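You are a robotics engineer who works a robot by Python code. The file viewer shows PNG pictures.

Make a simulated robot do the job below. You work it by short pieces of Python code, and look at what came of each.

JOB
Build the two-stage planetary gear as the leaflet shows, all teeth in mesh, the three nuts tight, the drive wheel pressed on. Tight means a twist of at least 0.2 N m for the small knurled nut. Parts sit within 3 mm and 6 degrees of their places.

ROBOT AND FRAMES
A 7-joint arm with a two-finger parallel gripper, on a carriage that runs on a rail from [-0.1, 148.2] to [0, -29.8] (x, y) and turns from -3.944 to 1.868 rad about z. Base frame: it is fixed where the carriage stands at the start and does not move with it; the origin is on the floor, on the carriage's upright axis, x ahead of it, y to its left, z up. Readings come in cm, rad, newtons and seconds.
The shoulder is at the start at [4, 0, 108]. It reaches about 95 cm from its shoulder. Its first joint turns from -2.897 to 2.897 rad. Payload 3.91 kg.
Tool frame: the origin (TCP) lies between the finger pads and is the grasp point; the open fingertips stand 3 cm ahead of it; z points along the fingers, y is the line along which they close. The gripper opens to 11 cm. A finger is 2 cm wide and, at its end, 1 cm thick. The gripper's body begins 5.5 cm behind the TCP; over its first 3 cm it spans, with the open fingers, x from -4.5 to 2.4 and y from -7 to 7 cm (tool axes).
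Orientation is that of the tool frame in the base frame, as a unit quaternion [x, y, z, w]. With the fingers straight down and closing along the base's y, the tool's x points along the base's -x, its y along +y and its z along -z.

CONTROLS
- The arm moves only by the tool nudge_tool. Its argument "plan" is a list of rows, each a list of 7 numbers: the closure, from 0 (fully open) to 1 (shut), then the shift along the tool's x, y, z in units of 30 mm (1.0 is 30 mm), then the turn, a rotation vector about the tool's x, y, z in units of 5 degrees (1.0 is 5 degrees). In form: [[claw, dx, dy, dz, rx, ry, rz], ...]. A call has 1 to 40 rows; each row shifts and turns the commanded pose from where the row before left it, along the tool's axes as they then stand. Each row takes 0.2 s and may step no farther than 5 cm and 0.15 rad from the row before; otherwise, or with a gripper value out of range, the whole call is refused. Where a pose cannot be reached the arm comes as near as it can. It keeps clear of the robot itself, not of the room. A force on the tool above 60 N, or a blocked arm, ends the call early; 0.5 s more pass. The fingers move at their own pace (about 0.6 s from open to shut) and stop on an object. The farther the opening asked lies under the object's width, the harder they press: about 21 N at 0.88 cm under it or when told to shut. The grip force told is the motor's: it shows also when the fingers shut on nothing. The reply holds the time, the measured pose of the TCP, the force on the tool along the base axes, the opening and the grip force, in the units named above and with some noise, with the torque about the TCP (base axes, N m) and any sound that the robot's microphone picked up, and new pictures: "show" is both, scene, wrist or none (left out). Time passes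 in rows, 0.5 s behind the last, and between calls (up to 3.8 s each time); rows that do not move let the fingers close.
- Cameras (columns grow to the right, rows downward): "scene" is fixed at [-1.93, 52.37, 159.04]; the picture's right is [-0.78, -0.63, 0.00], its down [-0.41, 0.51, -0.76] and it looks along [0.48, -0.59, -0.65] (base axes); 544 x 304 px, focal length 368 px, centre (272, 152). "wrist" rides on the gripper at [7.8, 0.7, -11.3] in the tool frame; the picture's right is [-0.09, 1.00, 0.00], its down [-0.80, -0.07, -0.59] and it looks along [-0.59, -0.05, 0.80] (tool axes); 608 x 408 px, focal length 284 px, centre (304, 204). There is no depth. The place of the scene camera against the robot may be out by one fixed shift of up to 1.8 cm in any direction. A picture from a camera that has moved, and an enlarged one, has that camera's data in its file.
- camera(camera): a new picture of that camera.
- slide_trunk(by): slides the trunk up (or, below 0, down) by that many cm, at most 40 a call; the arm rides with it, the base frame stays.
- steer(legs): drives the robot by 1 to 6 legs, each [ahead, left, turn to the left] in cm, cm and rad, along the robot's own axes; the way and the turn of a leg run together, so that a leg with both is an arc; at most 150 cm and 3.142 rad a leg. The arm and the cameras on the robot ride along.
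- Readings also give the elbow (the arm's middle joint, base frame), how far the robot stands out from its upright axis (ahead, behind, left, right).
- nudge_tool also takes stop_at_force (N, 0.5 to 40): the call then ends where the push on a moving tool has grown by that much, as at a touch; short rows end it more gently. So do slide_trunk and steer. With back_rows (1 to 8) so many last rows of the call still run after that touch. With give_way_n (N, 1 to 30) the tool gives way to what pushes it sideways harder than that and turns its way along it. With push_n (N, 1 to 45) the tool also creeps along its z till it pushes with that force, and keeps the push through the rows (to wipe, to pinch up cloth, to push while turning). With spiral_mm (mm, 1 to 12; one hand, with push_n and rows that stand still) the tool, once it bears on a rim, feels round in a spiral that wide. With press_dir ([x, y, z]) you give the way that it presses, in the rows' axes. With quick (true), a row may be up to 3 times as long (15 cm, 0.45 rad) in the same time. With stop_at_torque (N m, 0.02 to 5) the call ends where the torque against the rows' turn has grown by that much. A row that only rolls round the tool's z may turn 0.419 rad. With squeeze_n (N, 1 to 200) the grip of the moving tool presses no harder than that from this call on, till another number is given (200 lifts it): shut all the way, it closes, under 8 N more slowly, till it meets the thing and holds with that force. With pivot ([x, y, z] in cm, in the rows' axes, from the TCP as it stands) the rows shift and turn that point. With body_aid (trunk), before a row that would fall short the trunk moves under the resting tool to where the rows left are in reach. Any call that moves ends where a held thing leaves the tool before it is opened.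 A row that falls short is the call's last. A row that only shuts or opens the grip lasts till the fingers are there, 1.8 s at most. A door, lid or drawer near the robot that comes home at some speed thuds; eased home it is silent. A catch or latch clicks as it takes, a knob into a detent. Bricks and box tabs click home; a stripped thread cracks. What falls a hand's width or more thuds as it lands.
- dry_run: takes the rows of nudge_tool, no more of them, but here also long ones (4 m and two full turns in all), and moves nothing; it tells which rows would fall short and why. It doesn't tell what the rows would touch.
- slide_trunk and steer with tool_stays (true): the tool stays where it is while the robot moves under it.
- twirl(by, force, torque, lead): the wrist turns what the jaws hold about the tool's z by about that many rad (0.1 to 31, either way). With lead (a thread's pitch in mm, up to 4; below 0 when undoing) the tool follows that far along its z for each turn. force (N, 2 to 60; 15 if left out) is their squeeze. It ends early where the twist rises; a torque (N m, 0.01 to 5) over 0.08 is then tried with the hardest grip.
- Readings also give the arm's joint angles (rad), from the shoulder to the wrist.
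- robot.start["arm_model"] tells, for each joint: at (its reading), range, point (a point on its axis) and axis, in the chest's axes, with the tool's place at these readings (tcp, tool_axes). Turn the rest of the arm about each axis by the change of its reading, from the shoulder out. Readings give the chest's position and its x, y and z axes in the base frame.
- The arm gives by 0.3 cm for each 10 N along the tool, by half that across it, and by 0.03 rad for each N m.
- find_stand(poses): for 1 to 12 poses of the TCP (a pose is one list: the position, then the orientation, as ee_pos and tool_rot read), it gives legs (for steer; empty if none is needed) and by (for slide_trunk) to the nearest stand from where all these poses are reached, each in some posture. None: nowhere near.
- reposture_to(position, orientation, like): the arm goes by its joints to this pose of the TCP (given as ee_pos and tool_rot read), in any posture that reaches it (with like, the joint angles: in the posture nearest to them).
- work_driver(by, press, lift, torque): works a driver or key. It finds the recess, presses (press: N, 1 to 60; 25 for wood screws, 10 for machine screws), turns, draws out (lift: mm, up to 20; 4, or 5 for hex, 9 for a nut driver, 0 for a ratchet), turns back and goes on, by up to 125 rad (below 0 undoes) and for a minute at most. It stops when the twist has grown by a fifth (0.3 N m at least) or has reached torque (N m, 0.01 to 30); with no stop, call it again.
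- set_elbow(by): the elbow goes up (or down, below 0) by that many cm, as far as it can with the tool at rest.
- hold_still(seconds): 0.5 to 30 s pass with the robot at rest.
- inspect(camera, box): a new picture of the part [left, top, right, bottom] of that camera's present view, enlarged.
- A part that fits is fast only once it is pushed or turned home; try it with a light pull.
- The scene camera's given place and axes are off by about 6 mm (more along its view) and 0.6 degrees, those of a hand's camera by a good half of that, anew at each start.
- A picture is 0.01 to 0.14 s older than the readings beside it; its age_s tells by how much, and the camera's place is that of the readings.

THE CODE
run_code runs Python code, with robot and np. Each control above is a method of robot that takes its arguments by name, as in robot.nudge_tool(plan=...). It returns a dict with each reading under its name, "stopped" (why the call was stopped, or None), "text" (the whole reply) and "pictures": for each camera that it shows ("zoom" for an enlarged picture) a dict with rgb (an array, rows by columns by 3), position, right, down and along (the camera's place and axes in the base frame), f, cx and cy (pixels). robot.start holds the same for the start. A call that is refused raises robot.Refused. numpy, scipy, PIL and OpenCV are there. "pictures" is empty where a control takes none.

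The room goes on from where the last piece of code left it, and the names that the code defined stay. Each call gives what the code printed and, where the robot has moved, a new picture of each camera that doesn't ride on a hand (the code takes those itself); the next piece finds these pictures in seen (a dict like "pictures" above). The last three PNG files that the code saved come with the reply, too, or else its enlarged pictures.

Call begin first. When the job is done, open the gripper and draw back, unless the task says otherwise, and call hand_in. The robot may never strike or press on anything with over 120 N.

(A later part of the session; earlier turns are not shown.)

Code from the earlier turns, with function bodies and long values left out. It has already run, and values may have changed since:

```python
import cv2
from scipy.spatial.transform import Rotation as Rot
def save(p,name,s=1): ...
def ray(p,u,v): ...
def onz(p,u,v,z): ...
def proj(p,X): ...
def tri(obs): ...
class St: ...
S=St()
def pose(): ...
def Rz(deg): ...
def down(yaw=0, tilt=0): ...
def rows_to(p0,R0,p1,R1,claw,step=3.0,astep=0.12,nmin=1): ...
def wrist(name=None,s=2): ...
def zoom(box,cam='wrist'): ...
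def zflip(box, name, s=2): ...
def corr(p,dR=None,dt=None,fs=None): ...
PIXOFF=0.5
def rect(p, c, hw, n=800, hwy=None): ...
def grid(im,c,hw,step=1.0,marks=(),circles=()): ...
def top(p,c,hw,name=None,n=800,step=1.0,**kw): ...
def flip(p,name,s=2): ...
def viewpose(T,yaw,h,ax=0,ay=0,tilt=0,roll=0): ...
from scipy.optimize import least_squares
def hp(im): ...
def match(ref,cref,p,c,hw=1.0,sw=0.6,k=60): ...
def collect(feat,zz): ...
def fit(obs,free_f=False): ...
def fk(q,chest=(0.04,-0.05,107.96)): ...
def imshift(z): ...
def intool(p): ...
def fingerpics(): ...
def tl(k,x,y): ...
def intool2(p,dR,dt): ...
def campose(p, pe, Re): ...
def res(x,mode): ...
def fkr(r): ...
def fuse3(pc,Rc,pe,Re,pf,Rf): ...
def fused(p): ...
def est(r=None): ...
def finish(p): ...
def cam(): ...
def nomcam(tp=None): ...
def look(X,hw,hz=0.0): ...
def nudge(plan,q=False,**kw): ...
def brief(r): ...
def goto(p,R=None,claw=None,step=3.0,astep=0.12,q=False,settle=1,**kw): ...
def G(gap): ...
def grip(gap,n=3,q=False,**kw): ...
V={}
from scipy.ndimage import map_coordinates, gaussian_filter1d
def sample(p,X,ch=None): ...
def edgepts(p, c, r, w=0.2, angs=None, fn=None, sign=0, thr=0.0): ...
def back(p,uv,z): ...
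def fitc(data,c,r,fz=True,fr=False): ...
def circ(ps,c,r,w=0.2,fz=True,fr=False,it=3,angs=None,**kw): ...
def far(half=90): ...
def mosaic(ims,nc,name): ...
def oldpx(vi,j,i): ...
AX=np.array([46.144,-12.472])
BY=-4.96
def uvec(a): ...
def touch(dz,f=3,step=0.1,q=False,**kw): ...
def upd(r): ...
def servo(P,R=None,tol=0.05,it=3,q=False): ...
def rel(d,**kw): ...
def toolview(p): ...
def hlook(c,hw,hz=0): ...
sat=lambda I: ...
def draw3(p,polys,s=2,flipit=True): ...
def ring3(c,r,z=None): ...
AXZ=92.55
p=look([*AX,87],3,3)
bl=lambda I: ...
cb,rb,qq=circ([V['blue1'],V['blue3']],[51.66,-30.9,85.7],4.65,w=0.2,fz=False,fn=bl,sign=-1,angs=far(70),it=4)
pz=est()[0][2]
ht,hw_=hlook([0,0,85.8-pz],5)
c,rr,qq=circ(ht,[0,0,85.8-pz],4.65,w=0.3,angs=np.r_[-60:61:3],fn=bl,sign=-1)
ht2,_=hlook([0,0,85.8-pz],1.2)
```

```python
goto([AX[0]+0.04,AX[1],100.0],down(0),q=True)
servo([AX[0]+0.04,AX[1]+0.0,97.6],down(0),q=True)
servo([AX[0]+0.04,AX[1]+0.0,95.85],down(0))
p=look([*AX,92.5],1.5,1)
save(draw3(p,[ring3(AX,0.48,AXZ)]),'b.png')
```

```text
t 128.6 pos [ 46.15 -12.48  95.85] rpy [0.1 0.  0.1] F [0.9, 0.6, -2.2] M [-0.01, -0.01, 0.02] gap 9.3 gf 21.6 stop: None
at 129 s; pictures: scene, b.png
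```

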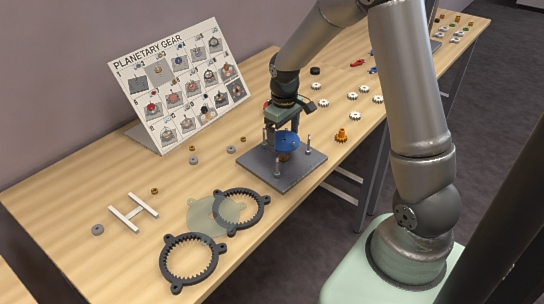

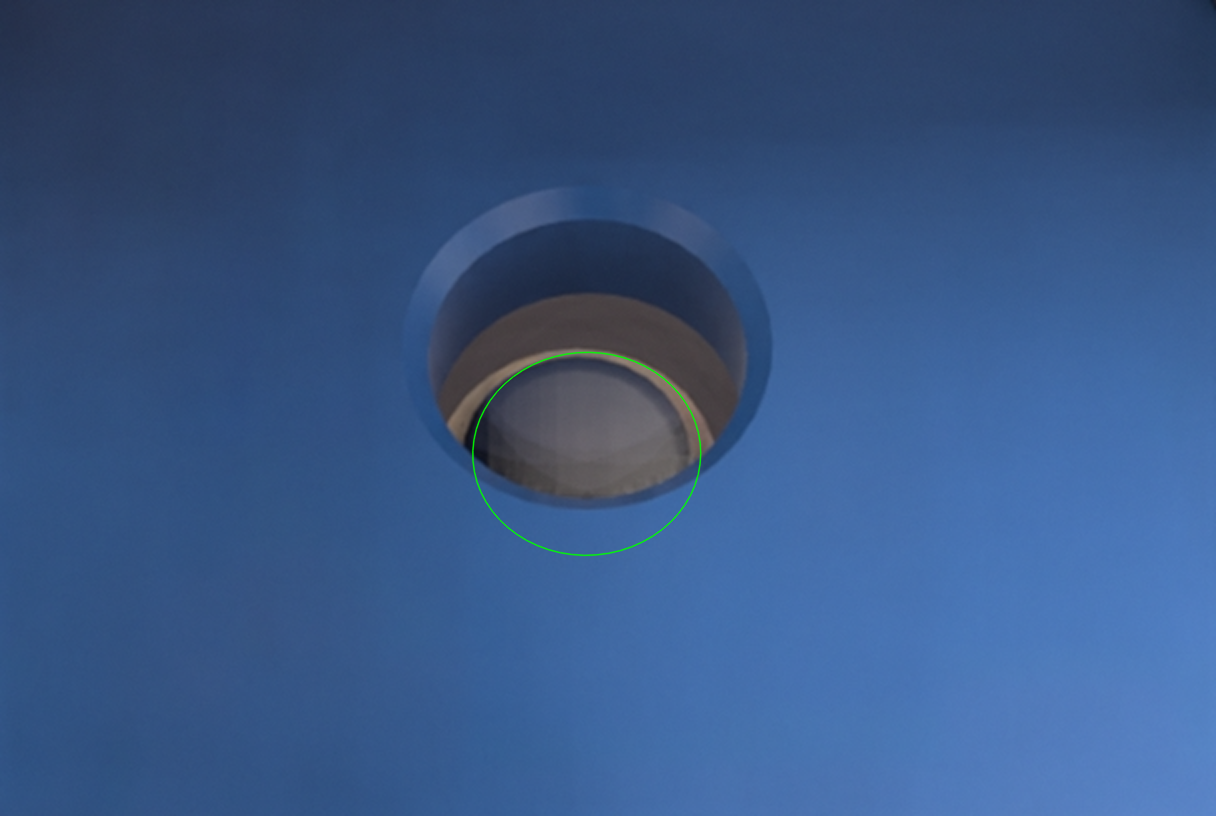

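```python
rel([0,0.04,0],q=True)
r=touch(1.6,6,0.08)
if not r['stopped']:
    r=touch(4.4,7,0.12)
p=look([*AX,87.8],2,5); flip(p,'a.png',1.5)
```

```text
t 133.6 pos [ 46.18 -12.41  94.31] rpy [-0.3 -0.2  0.1] F [-0.4, -0.6, -2.2] M [0.02, -0.01, -0.02] gap 9.3 gf 21.3 stop: None
t 141.5 pos [ 46.16 -12.45  90.25] rpy [-0.3 -0.2  0. ] F [-0.1, -0.4, -0.1] M [0.01, 0.01, -0.02] gap 9.3 gf 20.9 stop: stopped in row 37: the force on the tool changed by as much as was asked; the commanded pose now lies on the row's line, as far along as the tool got
    stopped in row 37: the force on the tool changed by as much as was asked; the commanded pose now lies on the row's line, as far along as the tool got
at 142 s; pictures: scene, a.png
```

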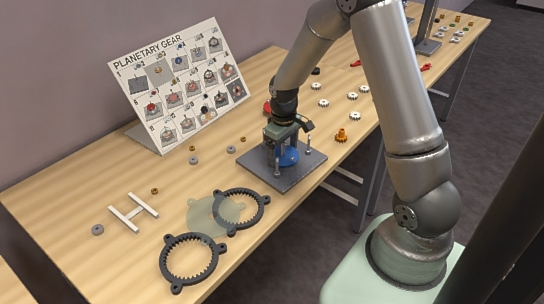

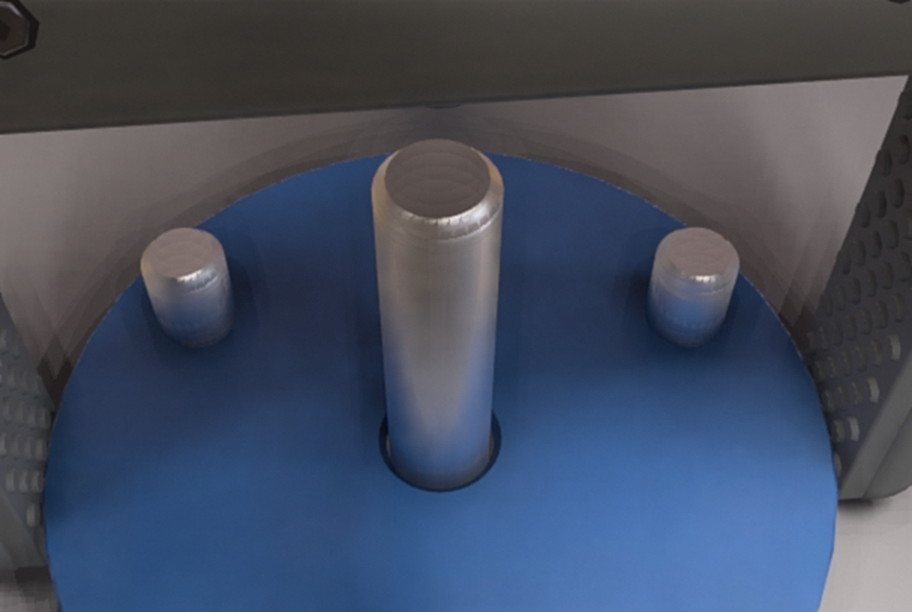

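```python
grip(10.4,q=True)
rel([0,0,2],step=1,q=True)
goto([AX[0],AX[1],99],claw=0,q=True)
goto([AX[0]+2,AX[1],99],q=True)
V['c1']=look([*AX,87.9],5,1.4)
goto([AX[0]-5,AX[1],99],q=True)
V['c2']=look([*AX,87.9],5,1.4)
cb,rb,qq=circ([V['c1'],V['c2']],[*AX,87.9],4.65,w=0.2,fz=False,fn=bl,sign=-1,angs=far(70),it=4); print('blue',cb,rb,qq)
mosaic([top(V[k],[*AX,89.3],5.2,n=750,circles=[(*(AX+3.6*uvec(55+120*j)),0.38) for j in range(3)]) for k in('c1','c2')],2,'a.png')
```

```text
blue [ 46.23585844 -12.45412844  87.67727479] 4.720990582462385 0.9787234042553191
at 146 s; pictures: scene, a.png
```

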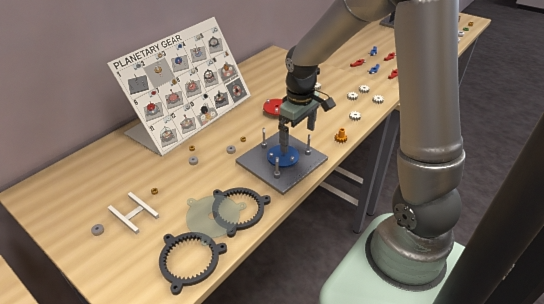

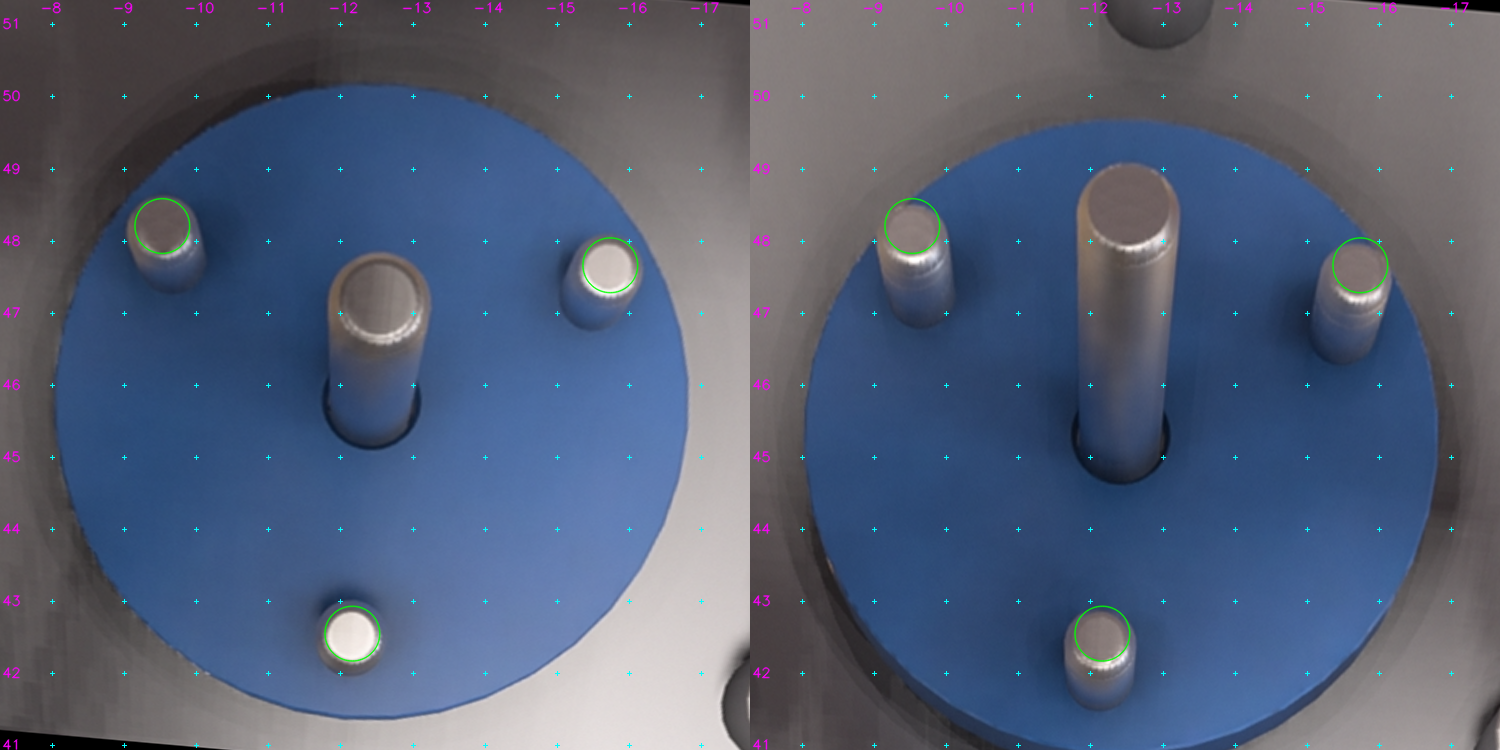

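```python
AX=np.array([46.15,-12.45]); POST=[AX+7.8*uvec(BY+k*120) for k in range(3)]
rel([0,0,3],q=True)
goto([43,9.5,101],down(0),q=True)
V['r1a']=look([44,9.3,86],8.5)
V['cv1']=look([46.5,15.7,86.3],9)
goto([40,17,101],down(0),q=True)
V['cv2']=look([46.5,15.7,86.3],9)
V['r1b']=look([44,9.3,86],8.5)
goto([42,27,101],down(0),q=True)
V['r2a']=look([42.7,27.2,86],9)
goto([60,27,103],down(0),q=True)
V['H1']=look([64.5,27,86],11)
top(V['r1a'],[44,9.3,86.2],9.5,'a.png',n=1000)
top(V['r2a'],[42.7,27.2,86.2],9.5,'b.png',n=1000)
top(V['H1'],[64.5,27,85.8],12,'c.png',n=1000)
```

```text
at 153 s; pictures: scene, a.png, b.png, c.png
```

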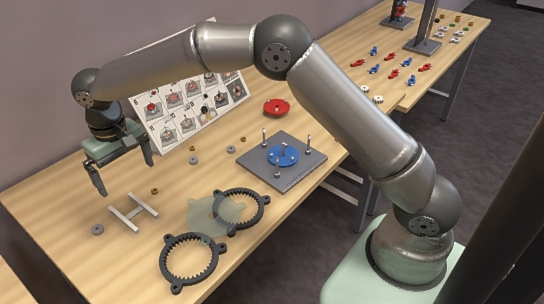

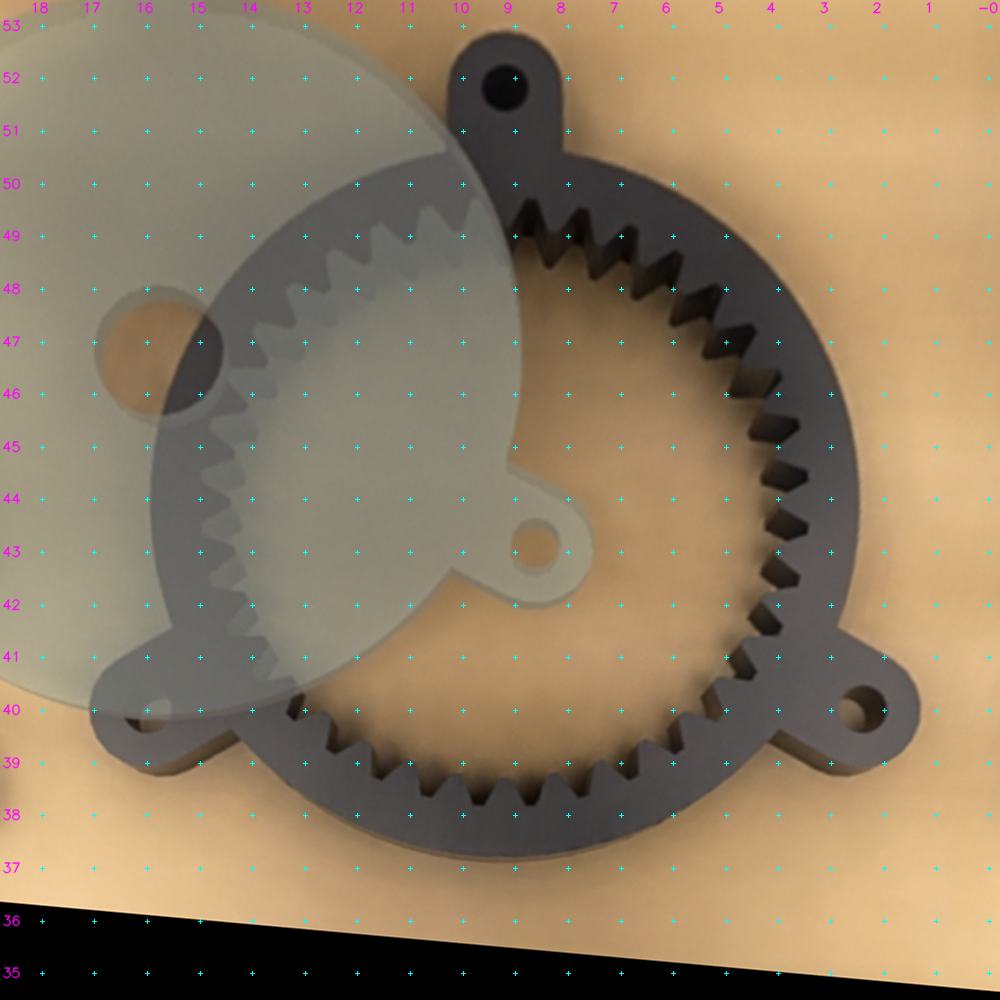

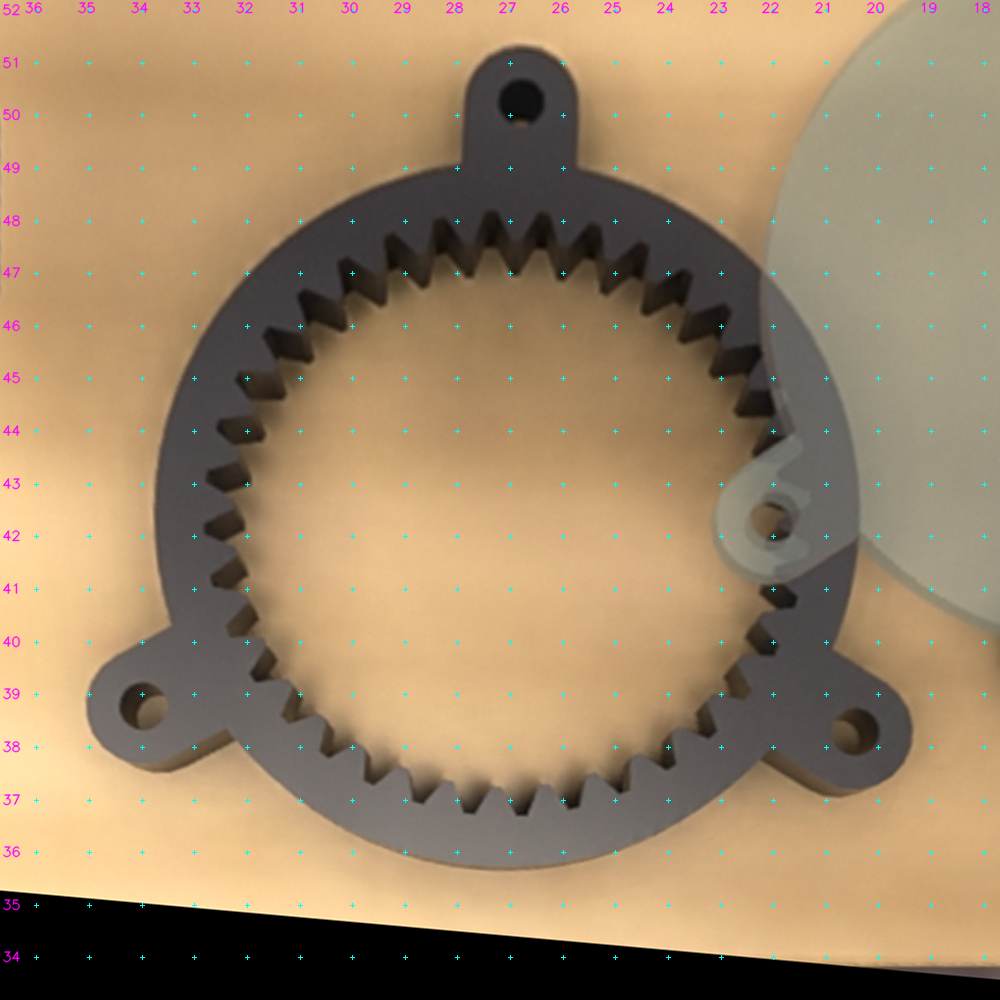

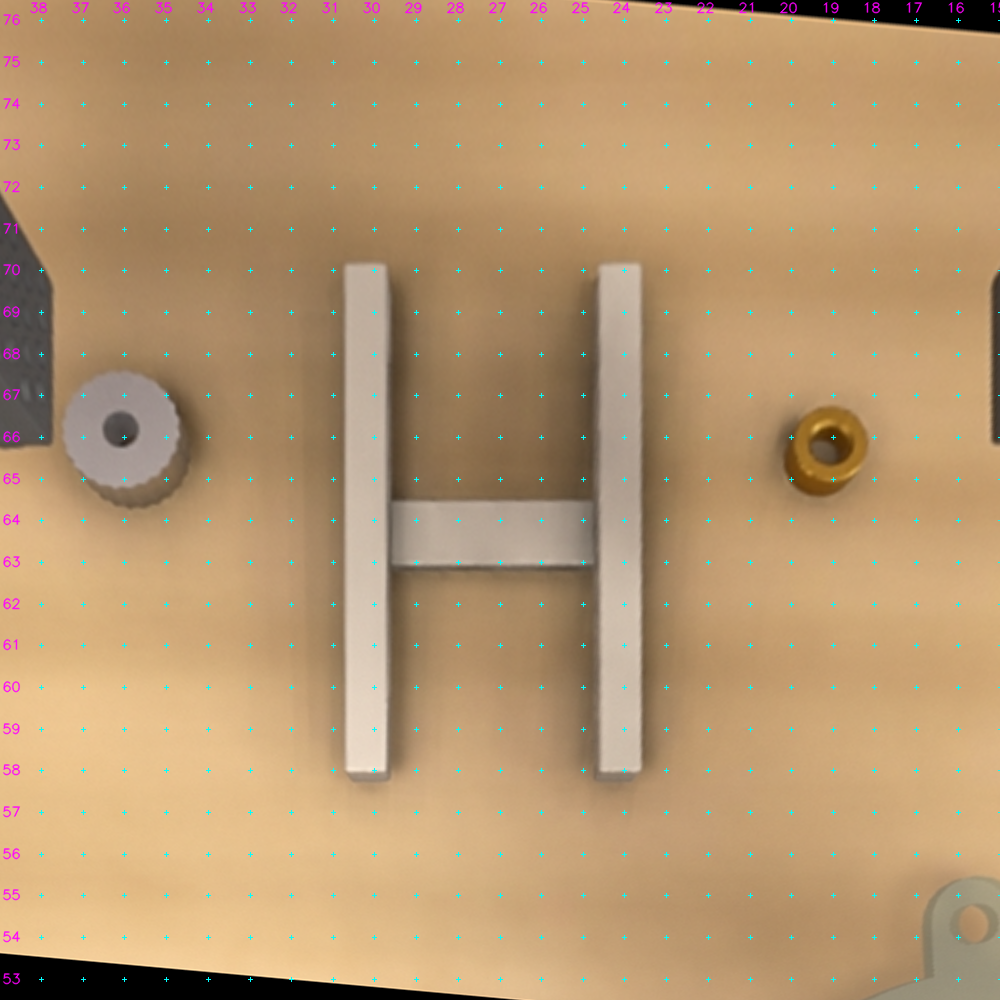

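```python
goto([54.2,16,96],down(2),claw=G(5),q=True)
V['ce1']=look([54,16,86.4],2.2)
goto([46,16,96],down(2),claw=G(9),q=True)
V['ce2']=look([54,16,86.4],2.2)
mosaic([top(V[k],[54,16,86.6],2.2,n=700,step=.5) for k in('ce1','ce2')],2,'a.png')
mosaic([top(V[k],[46.4,15.7,86.6],9.3,n=750,step=1) for k in('cv1','cv2')],2,'b.png')
```

```text
at 156 s; pictures: scene, a.png, b.png
```

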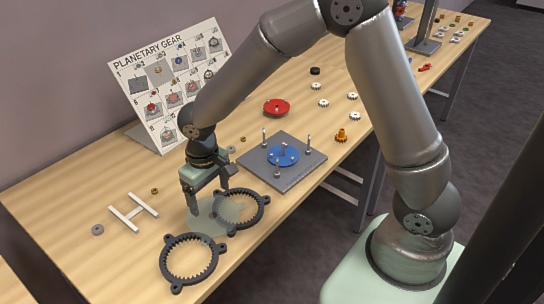

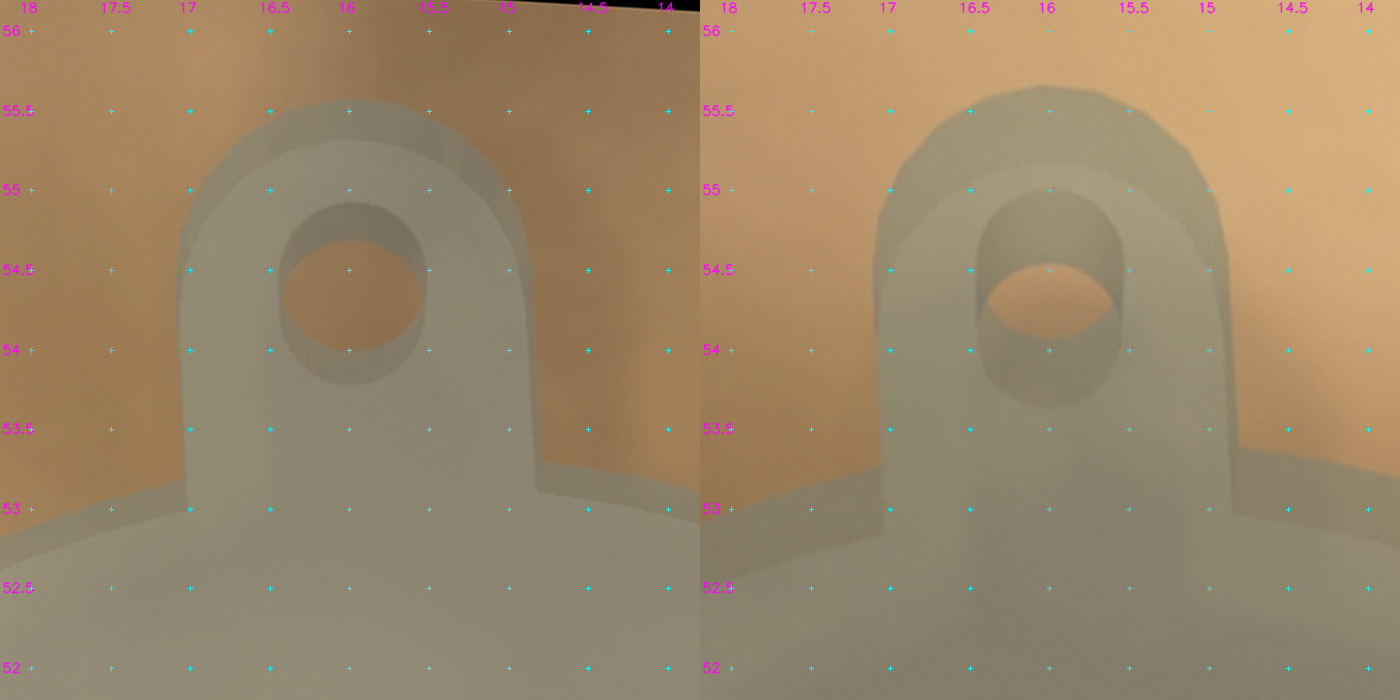

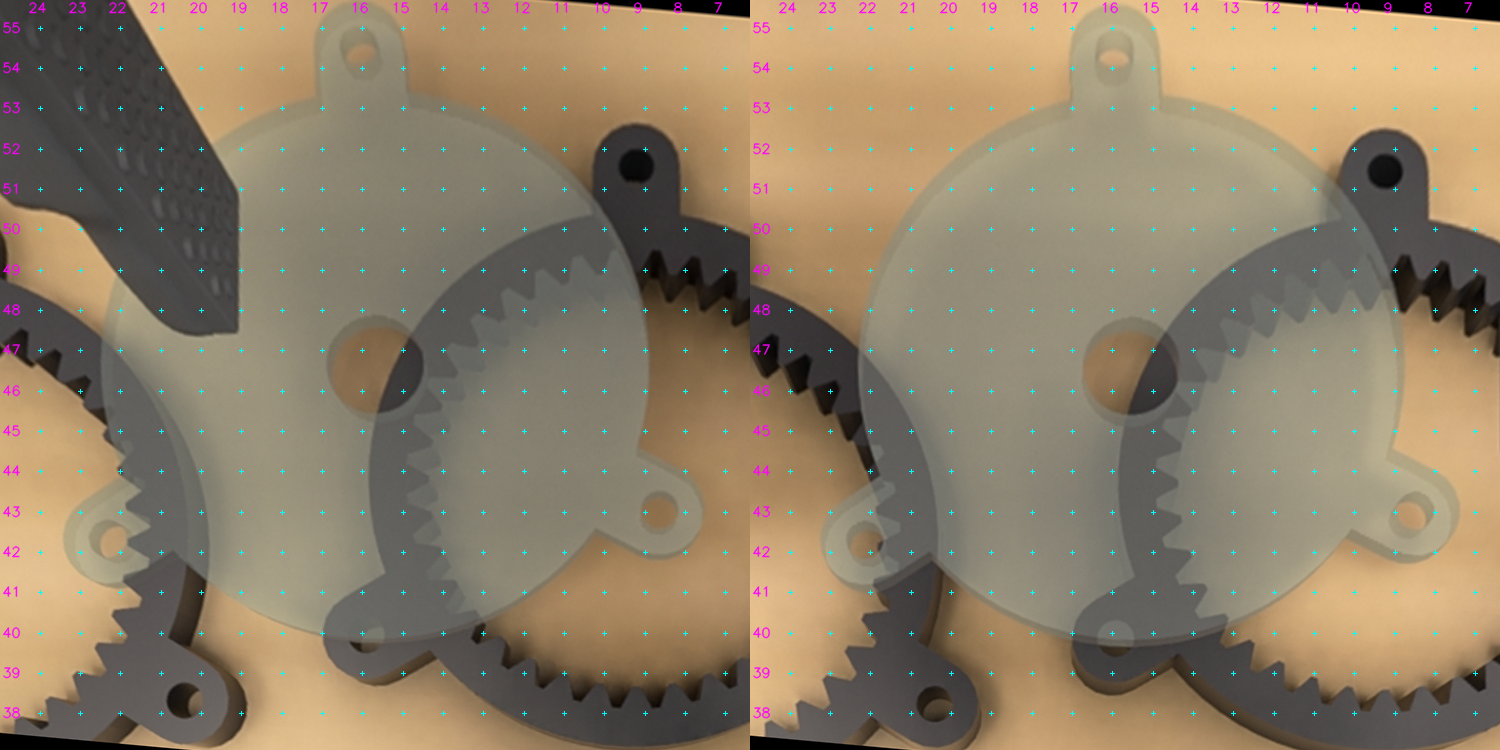

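```python
goto([54.38,15.985,92],down(2.8),claw=G(3.4),q=True)
servo([54.38,15.985,90.2],down(2.8))
r=touch(1.2,3,0.1)
r=grip(0,4)
pz=est()[0][2]
def covershots():
    out=[]
    for a in (120,-120):
        c=np.r_[np.array([-7.8,0])+7.8*uvec(a),86.8-pz]
        ht,_=hlook(c,1.6); out.append((ht,c))
    return out
cs0=covershots()
rel([0,0,1.0],step=0.1)
cs1=covershots()
r=upd(robot.hold_still(seconds=3)); brief(r)
cs2=covershots()
mosaic([top(ht,c,1.6,n=400,step=.5,circles=[(c[0],c[1],0.46)]) for cs in(cs0,cs1,cs2) for ht,c in cs],2,'a.png')
z=zoom([160,150,270,260],'scene'); save(z,'s.png',2)
```

```text
t 159.5 pos [54.42 16.1  90.23] rpy [0.1 0.1 2.8] F [0.2, -0.6, -0.5] M [0.0, 0.01, 0.03] gap 3.43 gf 0.0 stop: None
t 162.4 pos [54.53 16.13 89.05] rpy [0.  0.1 2.8] F [-0.2, 0.0, 0.7] M [0.0, -0.03, 0.01] gap 3.43 gf 0.1 stop: None
t 163.5 pos [54.52 16.14 89.01] rpy [ 0.1 -0.1  2.8] F [0.11, 0.24, -0.16] M [0.0, -0.08, 0.01] gap 2.17 gf 21.0 stop: None
t 165.8 pos [54.44 16.1  90.03] rpy [ 0.1 -0.2  2.8] F [0.3, -0.9, -0.7] M [-0.03, -0.06, -0.01] gap 2.17 gf 21.1 stop: None
t 168.8 pos [54.44 16.1  90.03] rpy [ 0.1 -0.2  2.8] F [-0.14, 0.0, -1.02] M [0.01, -0.06, -0.01] gap 2.17 gf 20.9 stop: None
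at 169 s; pictures: scene, a.png, s.png
```

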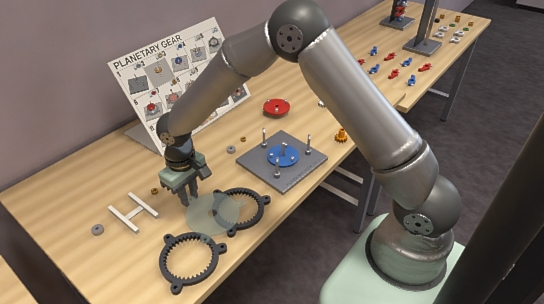

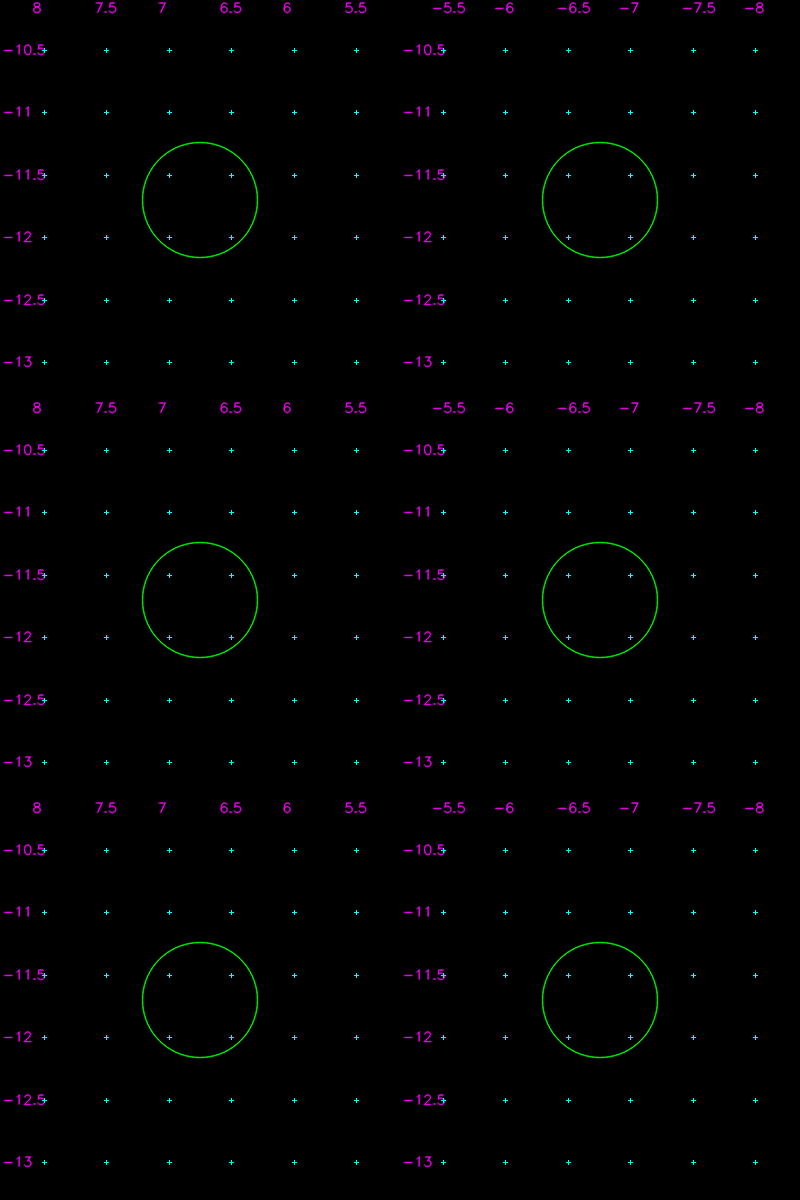

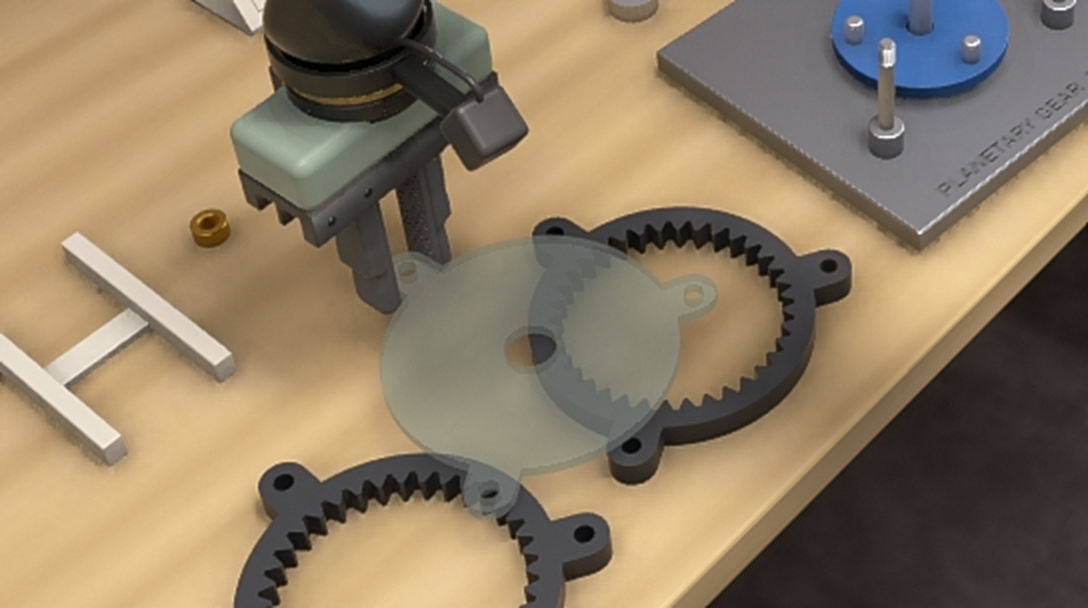

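```python
sz=z
def s2(x,y): return np.array([(x+.5)/2,(y+.5)/2])
known=[((51.82,9.2,86.2),s2(556,232)),((40.02,2.4,86.2),s2(829,267)),((40.0,15.92,86.2),s2(631,445)),((50.27,26.8,86.2),s2(283,483)),((38.3,20.45,86.2),s2(584,534)),((*POST[1],93.65),s2(886,42)),((*(AX+3.6*uvec(55)),89.25),s2(854,20)),((*(AX+3.6*uvec(175)),89.25),s2(971,39))]
def scorr(p,x):
    q=dict(p); M=Rot.from_matrix(np.stack([p[k] for k in('right','down','along')],1)).as_matrix()
    q['position']=p['position']+x[3:]; M=M@Rot.from_rotvec(x[:3]).as_matrix(); q['right'],q['down'],q['along']=M.T
    return q
s=least_squares(lambda x:np.r_[np.concatenate([proj(scorr(sz,x),X)-uv for X,uv in known])/0.5,x[:3]/0.01,x[3:]/1.0],np.zeros(6))
SX=s.x; print(SX,np.round(s.fun*.5,1))
sc=scorr(sz,SX)
def zfrom(p,xy,uv):
    s=least_squares(lambda z:proj(p,[xy[0],xy[1],z[0]])-uv,[87.]); return round(s.x[0],2),np.round(s.fun,1)
cc=np.array([54.375,15.985])-7.8*uvec(2.8)
for a,uv in((2.8,s2(407,270)),(122.8,s2(489,491)),(-117.2,s2(694,293))): print(a,zfrom(sc,cc+7.8*uvec(a),uv))
ht,_=hlook([-2,0,86.8-pz],3); top(ht,[-1,0,86.8-pz],2.5,'a.png',n=700,step=.5)
```

```text
[-0.00218887 -0.00871539 -0.00276954 -0.95703046 -0.43955239  0.13748509] [-1.5  0.3 -0.1 -0.2 -0.   0.3  0.5 -0.5  0.4  0.2 -0.1 -0.4  0.3  0.
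  0.4  0.3 -0.1 -0.4 -0.1 -0.5 -0.2  0.1]
2.8 (np.float64(87.57), array([ 0.1, -0. ]))
122.8 (np.float64(87.46), array([-1.9,  0.4]))
-117.2 (np.float64(87.67), array([-1.3,  0.1]))
at 169 s; pictures: a.png
```

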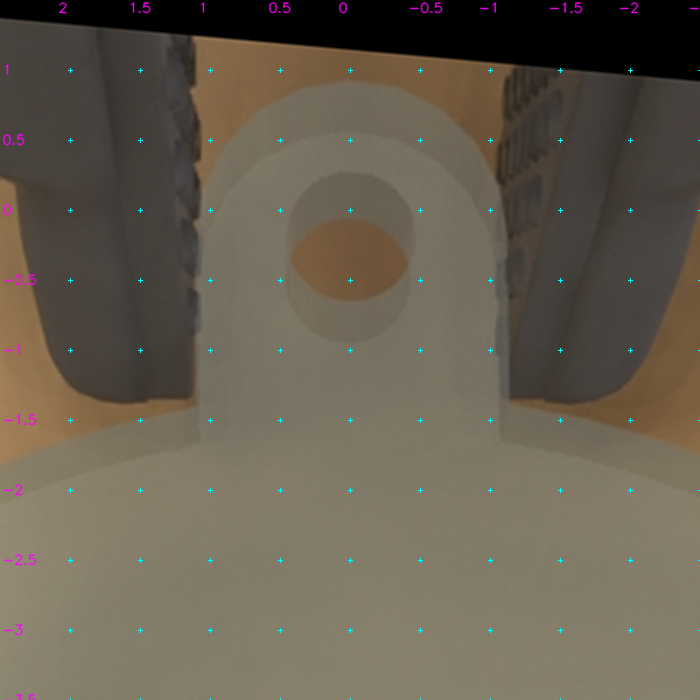

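```python
rel([0,0,3],step=0.5,q=True)
def steer(left):
    r=upd(robot.steer(legs=[[0,left,0]])); S.cmd=est(); brief(r); print(r['robot x, y, heading'],r['chest position'],r['chest axes']); return r
steer(11.5)
print(robot.dry_run(plan=rows_to(*S.cmd,[71.9,27.5,89],down(0),1))['text'])
goto([71.9,27.5,92],down(0),step=1.0)
p=cam(); flip(p,'a.png',1.5)
z=zoom([80,150,200,260],'scene'); save(z,'s.png',2)
```

```text
t 171.7 pos [54.54 27.66 92.96] rpy [ 0.  -0.1  2.7] F [0.3, 0.6, -1.6] M [-0.01, -0.06, 0.0] gap 2.17 gf 20.9 stop: None
[-0.19, 11.96, -0.001] [0.02, 11.56, 108.01] [[1.0, 0.0001, 0.0], [-0.0001, 1.0, -0.0001], [0.0, 0.0001, 1.0]]
every row is in reach
t 175.7 pos [71.85 27.52 92.12] rpy [ 0.  -0.4  0.3] F [-0.1, -0.2, -2.0] M [0.01, -0.1, -0.01] gap 2.17 gf 21.2 stop: None
at 176 s; pictures: scene, a.png, s.png
```

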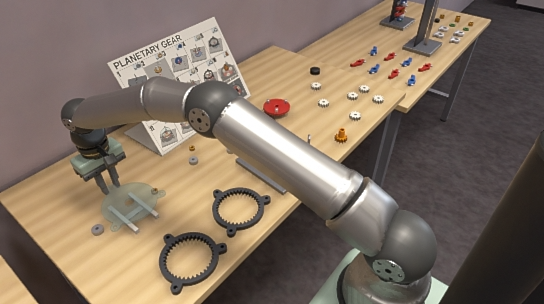

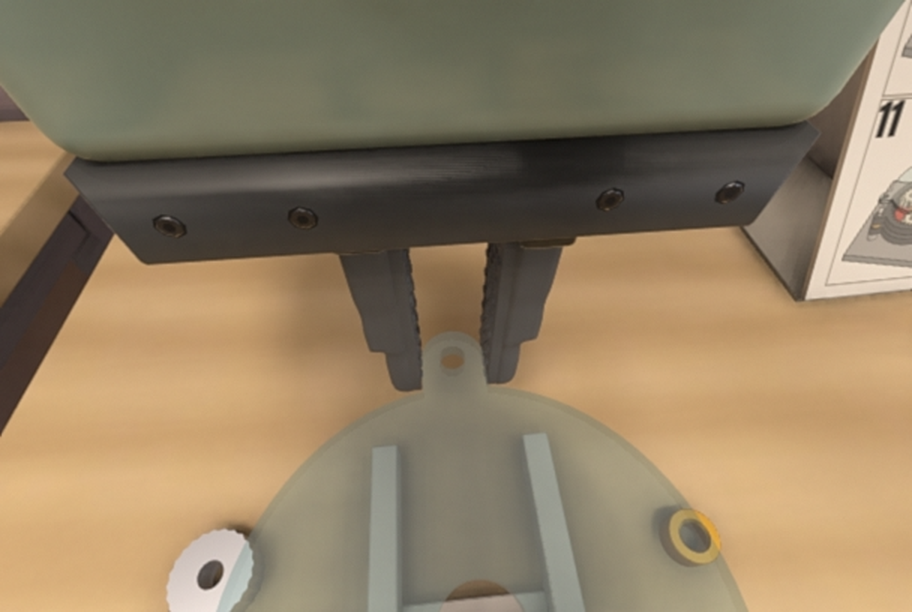

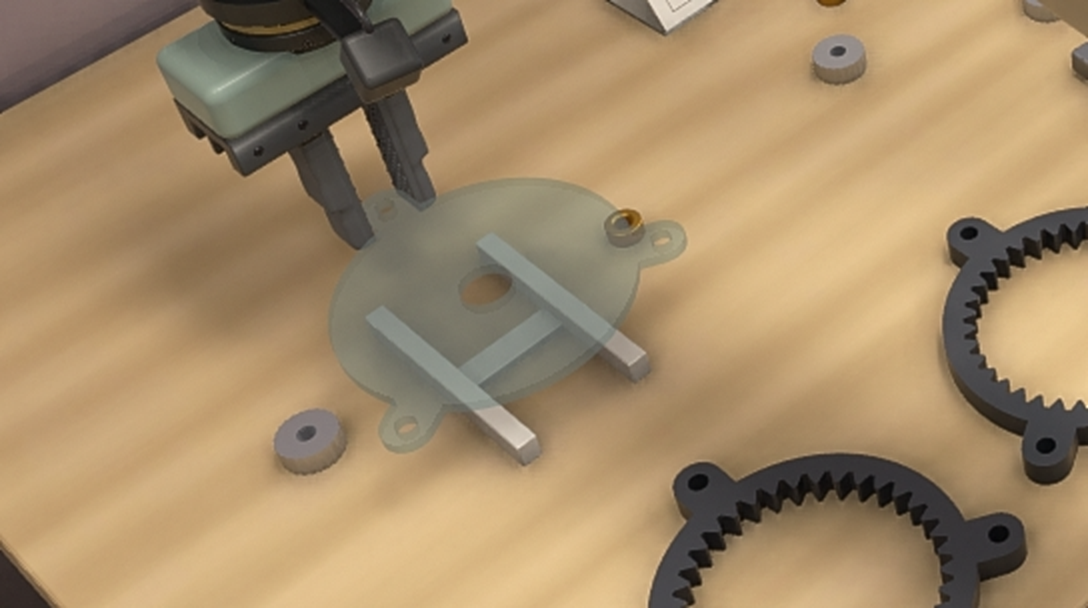

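```python
sc=scorr(z,SX)
cc=np.array([71.85-0.19,27.52])-7.8*uvec(0.3)
for a,uv in((0.3,s2(386,209)),(120.3,s2(406,426)),(-119.7,s2(661,239))): print(a,zfrom(sc,cc+7.8*uvec(a),uv))
ht,_=hlook([-4,0,86.8-pz],5); top(ht,[-3.5,0,86.8-pz],5,'a.png',n=800,step=1,circles=[(-7.99,0,1.2),(-7.99,0,6.75)])
```

```text
0.3 (np.float64(89.52), array([-1.2,  0.5]))
120.3 (np.float64(89.4), array([-3.3,  1.5]))
-119.7 (np.float64(89.7), array([-2.6,  0.8]))
at 176 s; pictures: a.png
```

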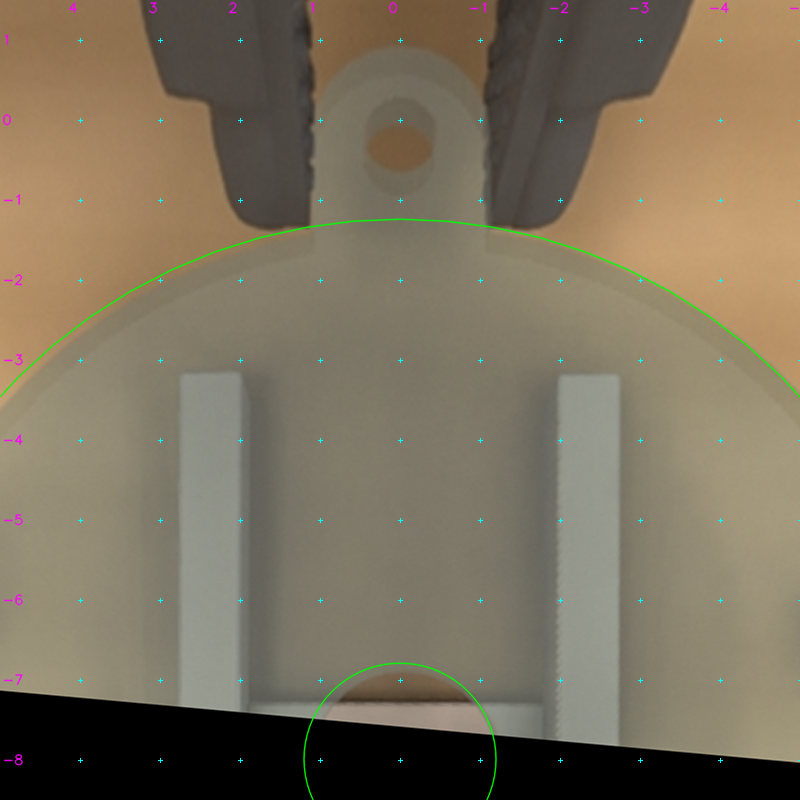

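```python
servo([71.85,27.5,89.8],down(0))
r=touch(1.6,2.5,0.06)
r=upd(robot.hold_still(seconds=1)); brief(r)
```

```text
t 178.2 pos [71.97 27.43 89.8 ] rpy [ 0.1 -0.  -0.2] F [-0.4, -0.1, -0.4] M [-0.02, -0.1, 0.0] gap 2.17 gf 20.7 stop: None
t 182.1 pos [71.86 27.52 88.99] rpy [ 0.1  0.1 -0.1] F [0.4, -0.2, -0.2] M [-0.01, 0.01, 0.01] gap 2.17 gf 20.6 stop: stopped in row 17: the force on the tool changed by as much as was asked; the commanded pose now lies on the row's line, as far along as the tool got
    stopped in row 17: the force on the tool changed by as much as was asked; the commanded pose now lies on the row's line, as far along as the tool got
t 183.1 pos [71.86 27.52 88.99] rpy [ 0.1  0.1 -0.1] F [-0.17, 0.08, 0.09] M [-0.02, 0.02, 0.01] gap 2.17 gf 21.2 stop: None
at 183 s; pictures: scene
```

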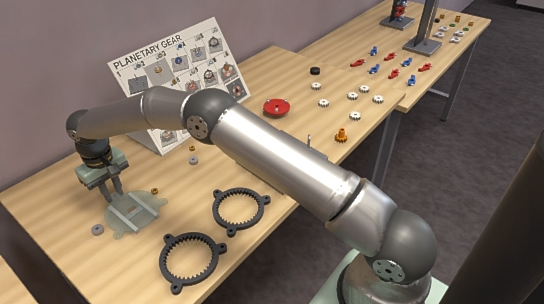

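```python
grip(3.4,q=True)
rel([0,0,2],step=0.7,q=True); rel([0,0,8],q=True)
goto([58,27,101],q=True)
V['H2']=look([64.5,27,86.8],11); top(V['H2'],[64.5,27,86.8],12,'a.png',n=800)
goto([50,12,104],q=True)
steer(-26.5)
goto([50,-45,102],down(0),claw=G(8),q=True)
print(S.last['joint angles'])
```

```text
t 191.5 pos [ 50.08 -14.89 104.01] rpy [-0.2 -0.1  0.1] F [-0.5, -0.2, -1.2] M [0.01, -0.01, 0.01] gap 3.37 gf 0.0 stop: None
[-0.23, -14.97, 0.0] [0.07, -15.15, 108.06] [[1.0, 0.0, 0.0], [0.0, 1.0, 0.0001], [0.0, -0.0001, 1.0]]
[0.595, 0.534, 0.024, 1.611, -0.014, 0.997, -0.569]
at 194 s; pictures: scene, a.png
```

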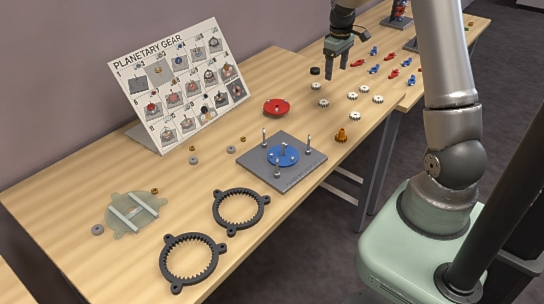

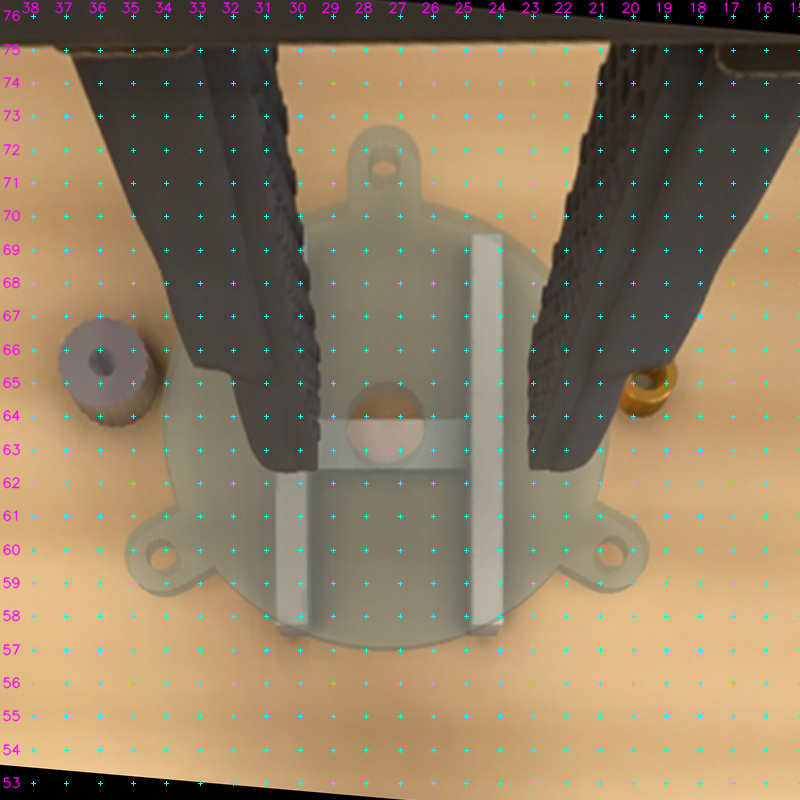

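```python
lum=lambda I:I.sum(-1)/3
blu=lambda I:I[...,2]
def tooth_poly(c,ph,z=None,N=12,prof=((1.42,8.0),(1.65,7.6),(1.8,6.3),(2.03,2.0))):
    P=[]
    for k in range(N):
        a=ph+360/N*k
        P+=[(r,a-d) for r,d in prof]+[(r,a+d) for r,d in prof[::-1]]
    P.append(P[0])
    return np.array([[c[0]+r*np.cos(np.radians(a)),c[1]+r*np.sin(np.radians(a)),c[2] if z is None else z] for r,a in P])
def polyrect(im,c,hw,P,col=(0,255,0)):
    k=im.shape[0]/(2*hw)
    uv=np.stack([(c[1]+hw-P[:,1])*k-.5,(c[0]+hw-P[:,0])*k-.5],1)
    cv2.polylines(im,[np.round(uv*16).astype(np.int32)],False,col,1,cv2.LINE_AA,4); return im
def dens(P,n=4):
    A,B=P[:-1],P[1:]; t=(np.arange(n)+.5)/n
    X=(A[:,None]+(B-A)[:,None]*t[None,:,None]).reshape(-1,3)
    T=np.repeat(B-A,n,0); L=np.linalg.norm(T,axis=1); Nn=np.stack([T[:,1],-T[:,0],0*L],1)/L[:,None]
    return X,Nn,L
from scipy.optimize import minimize
def gearscore(p,c,ph,d=0.04,fn=blu,prof=None,mask=None,img=None):
    X,Nn,L=dens(tooth_poly(c,ph) if prof is None else tooth_poly(c,ph,prof=prof),3)
    if mask is not None:
        m=mask(X); X,Nn,L=X[m],Nn[m],L[m]
    uv=proj(p,np.r_[X-d*Nn,X+d*Nn])-PIXOFF
    I=map_coordinates(img,[uv[:,1],uv[:,0]],order=1,mode='nearest')
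    D=I[:len(X)]-I[len(X):]
    return (np.tanh(D/30)*L).sum()/L.sum()
def gearfit(p,c,fn=blu,search=0.5,prof=None,mask=None,ph0=None):
    c=np.array(c,float); img=cv2.GaussianBlur(fn(p['rgb'].astype(np.float32)),(0,0),1.0)
    kw=dict(prof=prof,mask=mask,img=img)
    g=np.arange(-search,search+1e-6,0.1)
    best=max((gearscore(p,c+[dx,dy,0],ph,0.12,**kw),dx,dy,ph) for dx in g for dy in g for ph in (np.arange(0,30,3.) if ph0 is None else ph0+np.arange(-6,7,3.)))
    x=np.array([best[1],best[2],best[3]/30])
    for d in(0.08,0.035):
        s=minimize(lambda x:-gearscore(p,c+[x[0],x[1],0],x[2]*30,d,**kw),x,method='Nelder-Mead',options=dict(initial_simplex=x+np.r_[np.zeros((1,3)),np.eye(3)*0.04],xatol=1e-3,fatol=1e-4)); x=s.x
    return c+[x[0],x[1],0],(x[2]*30)%30,-s.fun
def gearim(p,c,ph,hw=2.5,n=500,**kw): return polyrect(top(p,c,hw,n=n),c,hw,tooth_poly(c,ph,**kw))
GP=[(40.75,-45.85),(53.3,-45.7),(47.7,-56.1),(39.5,-60.0),(46.8,-63.0),(61.2,-53.4)]
goto([46,-45.7,97],q=True); pa=look([53.6,-45.7,86.2],2.5)
goto([53.6,-45.7,95],q=True); pb=look([53.6,-45.7,86.2],2.5)
ims=[]
for p in(pa,pb):
    c,ph,sc_=gearfit(p,[53.6,-45.7,86.2]); print(c,ph,sc_,p['position']); ims.append(gearim(p,c,ph,n=700))
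mosaic(ims,2,'a.png')
```

```text
[ 53.75845179 -45.60752602  86.2       ] 21.665176433231377 0.9154348569634446 [ 38.27399972 -45.2150257  107.98469206]
[ 53.71563844 -45.59698361  86.2       ] 21.667895454900282 0.9253354518897355 [ 45.85430741 -45.18615848 105.86943407]
at 197 s; pictures: scene, a.png
```

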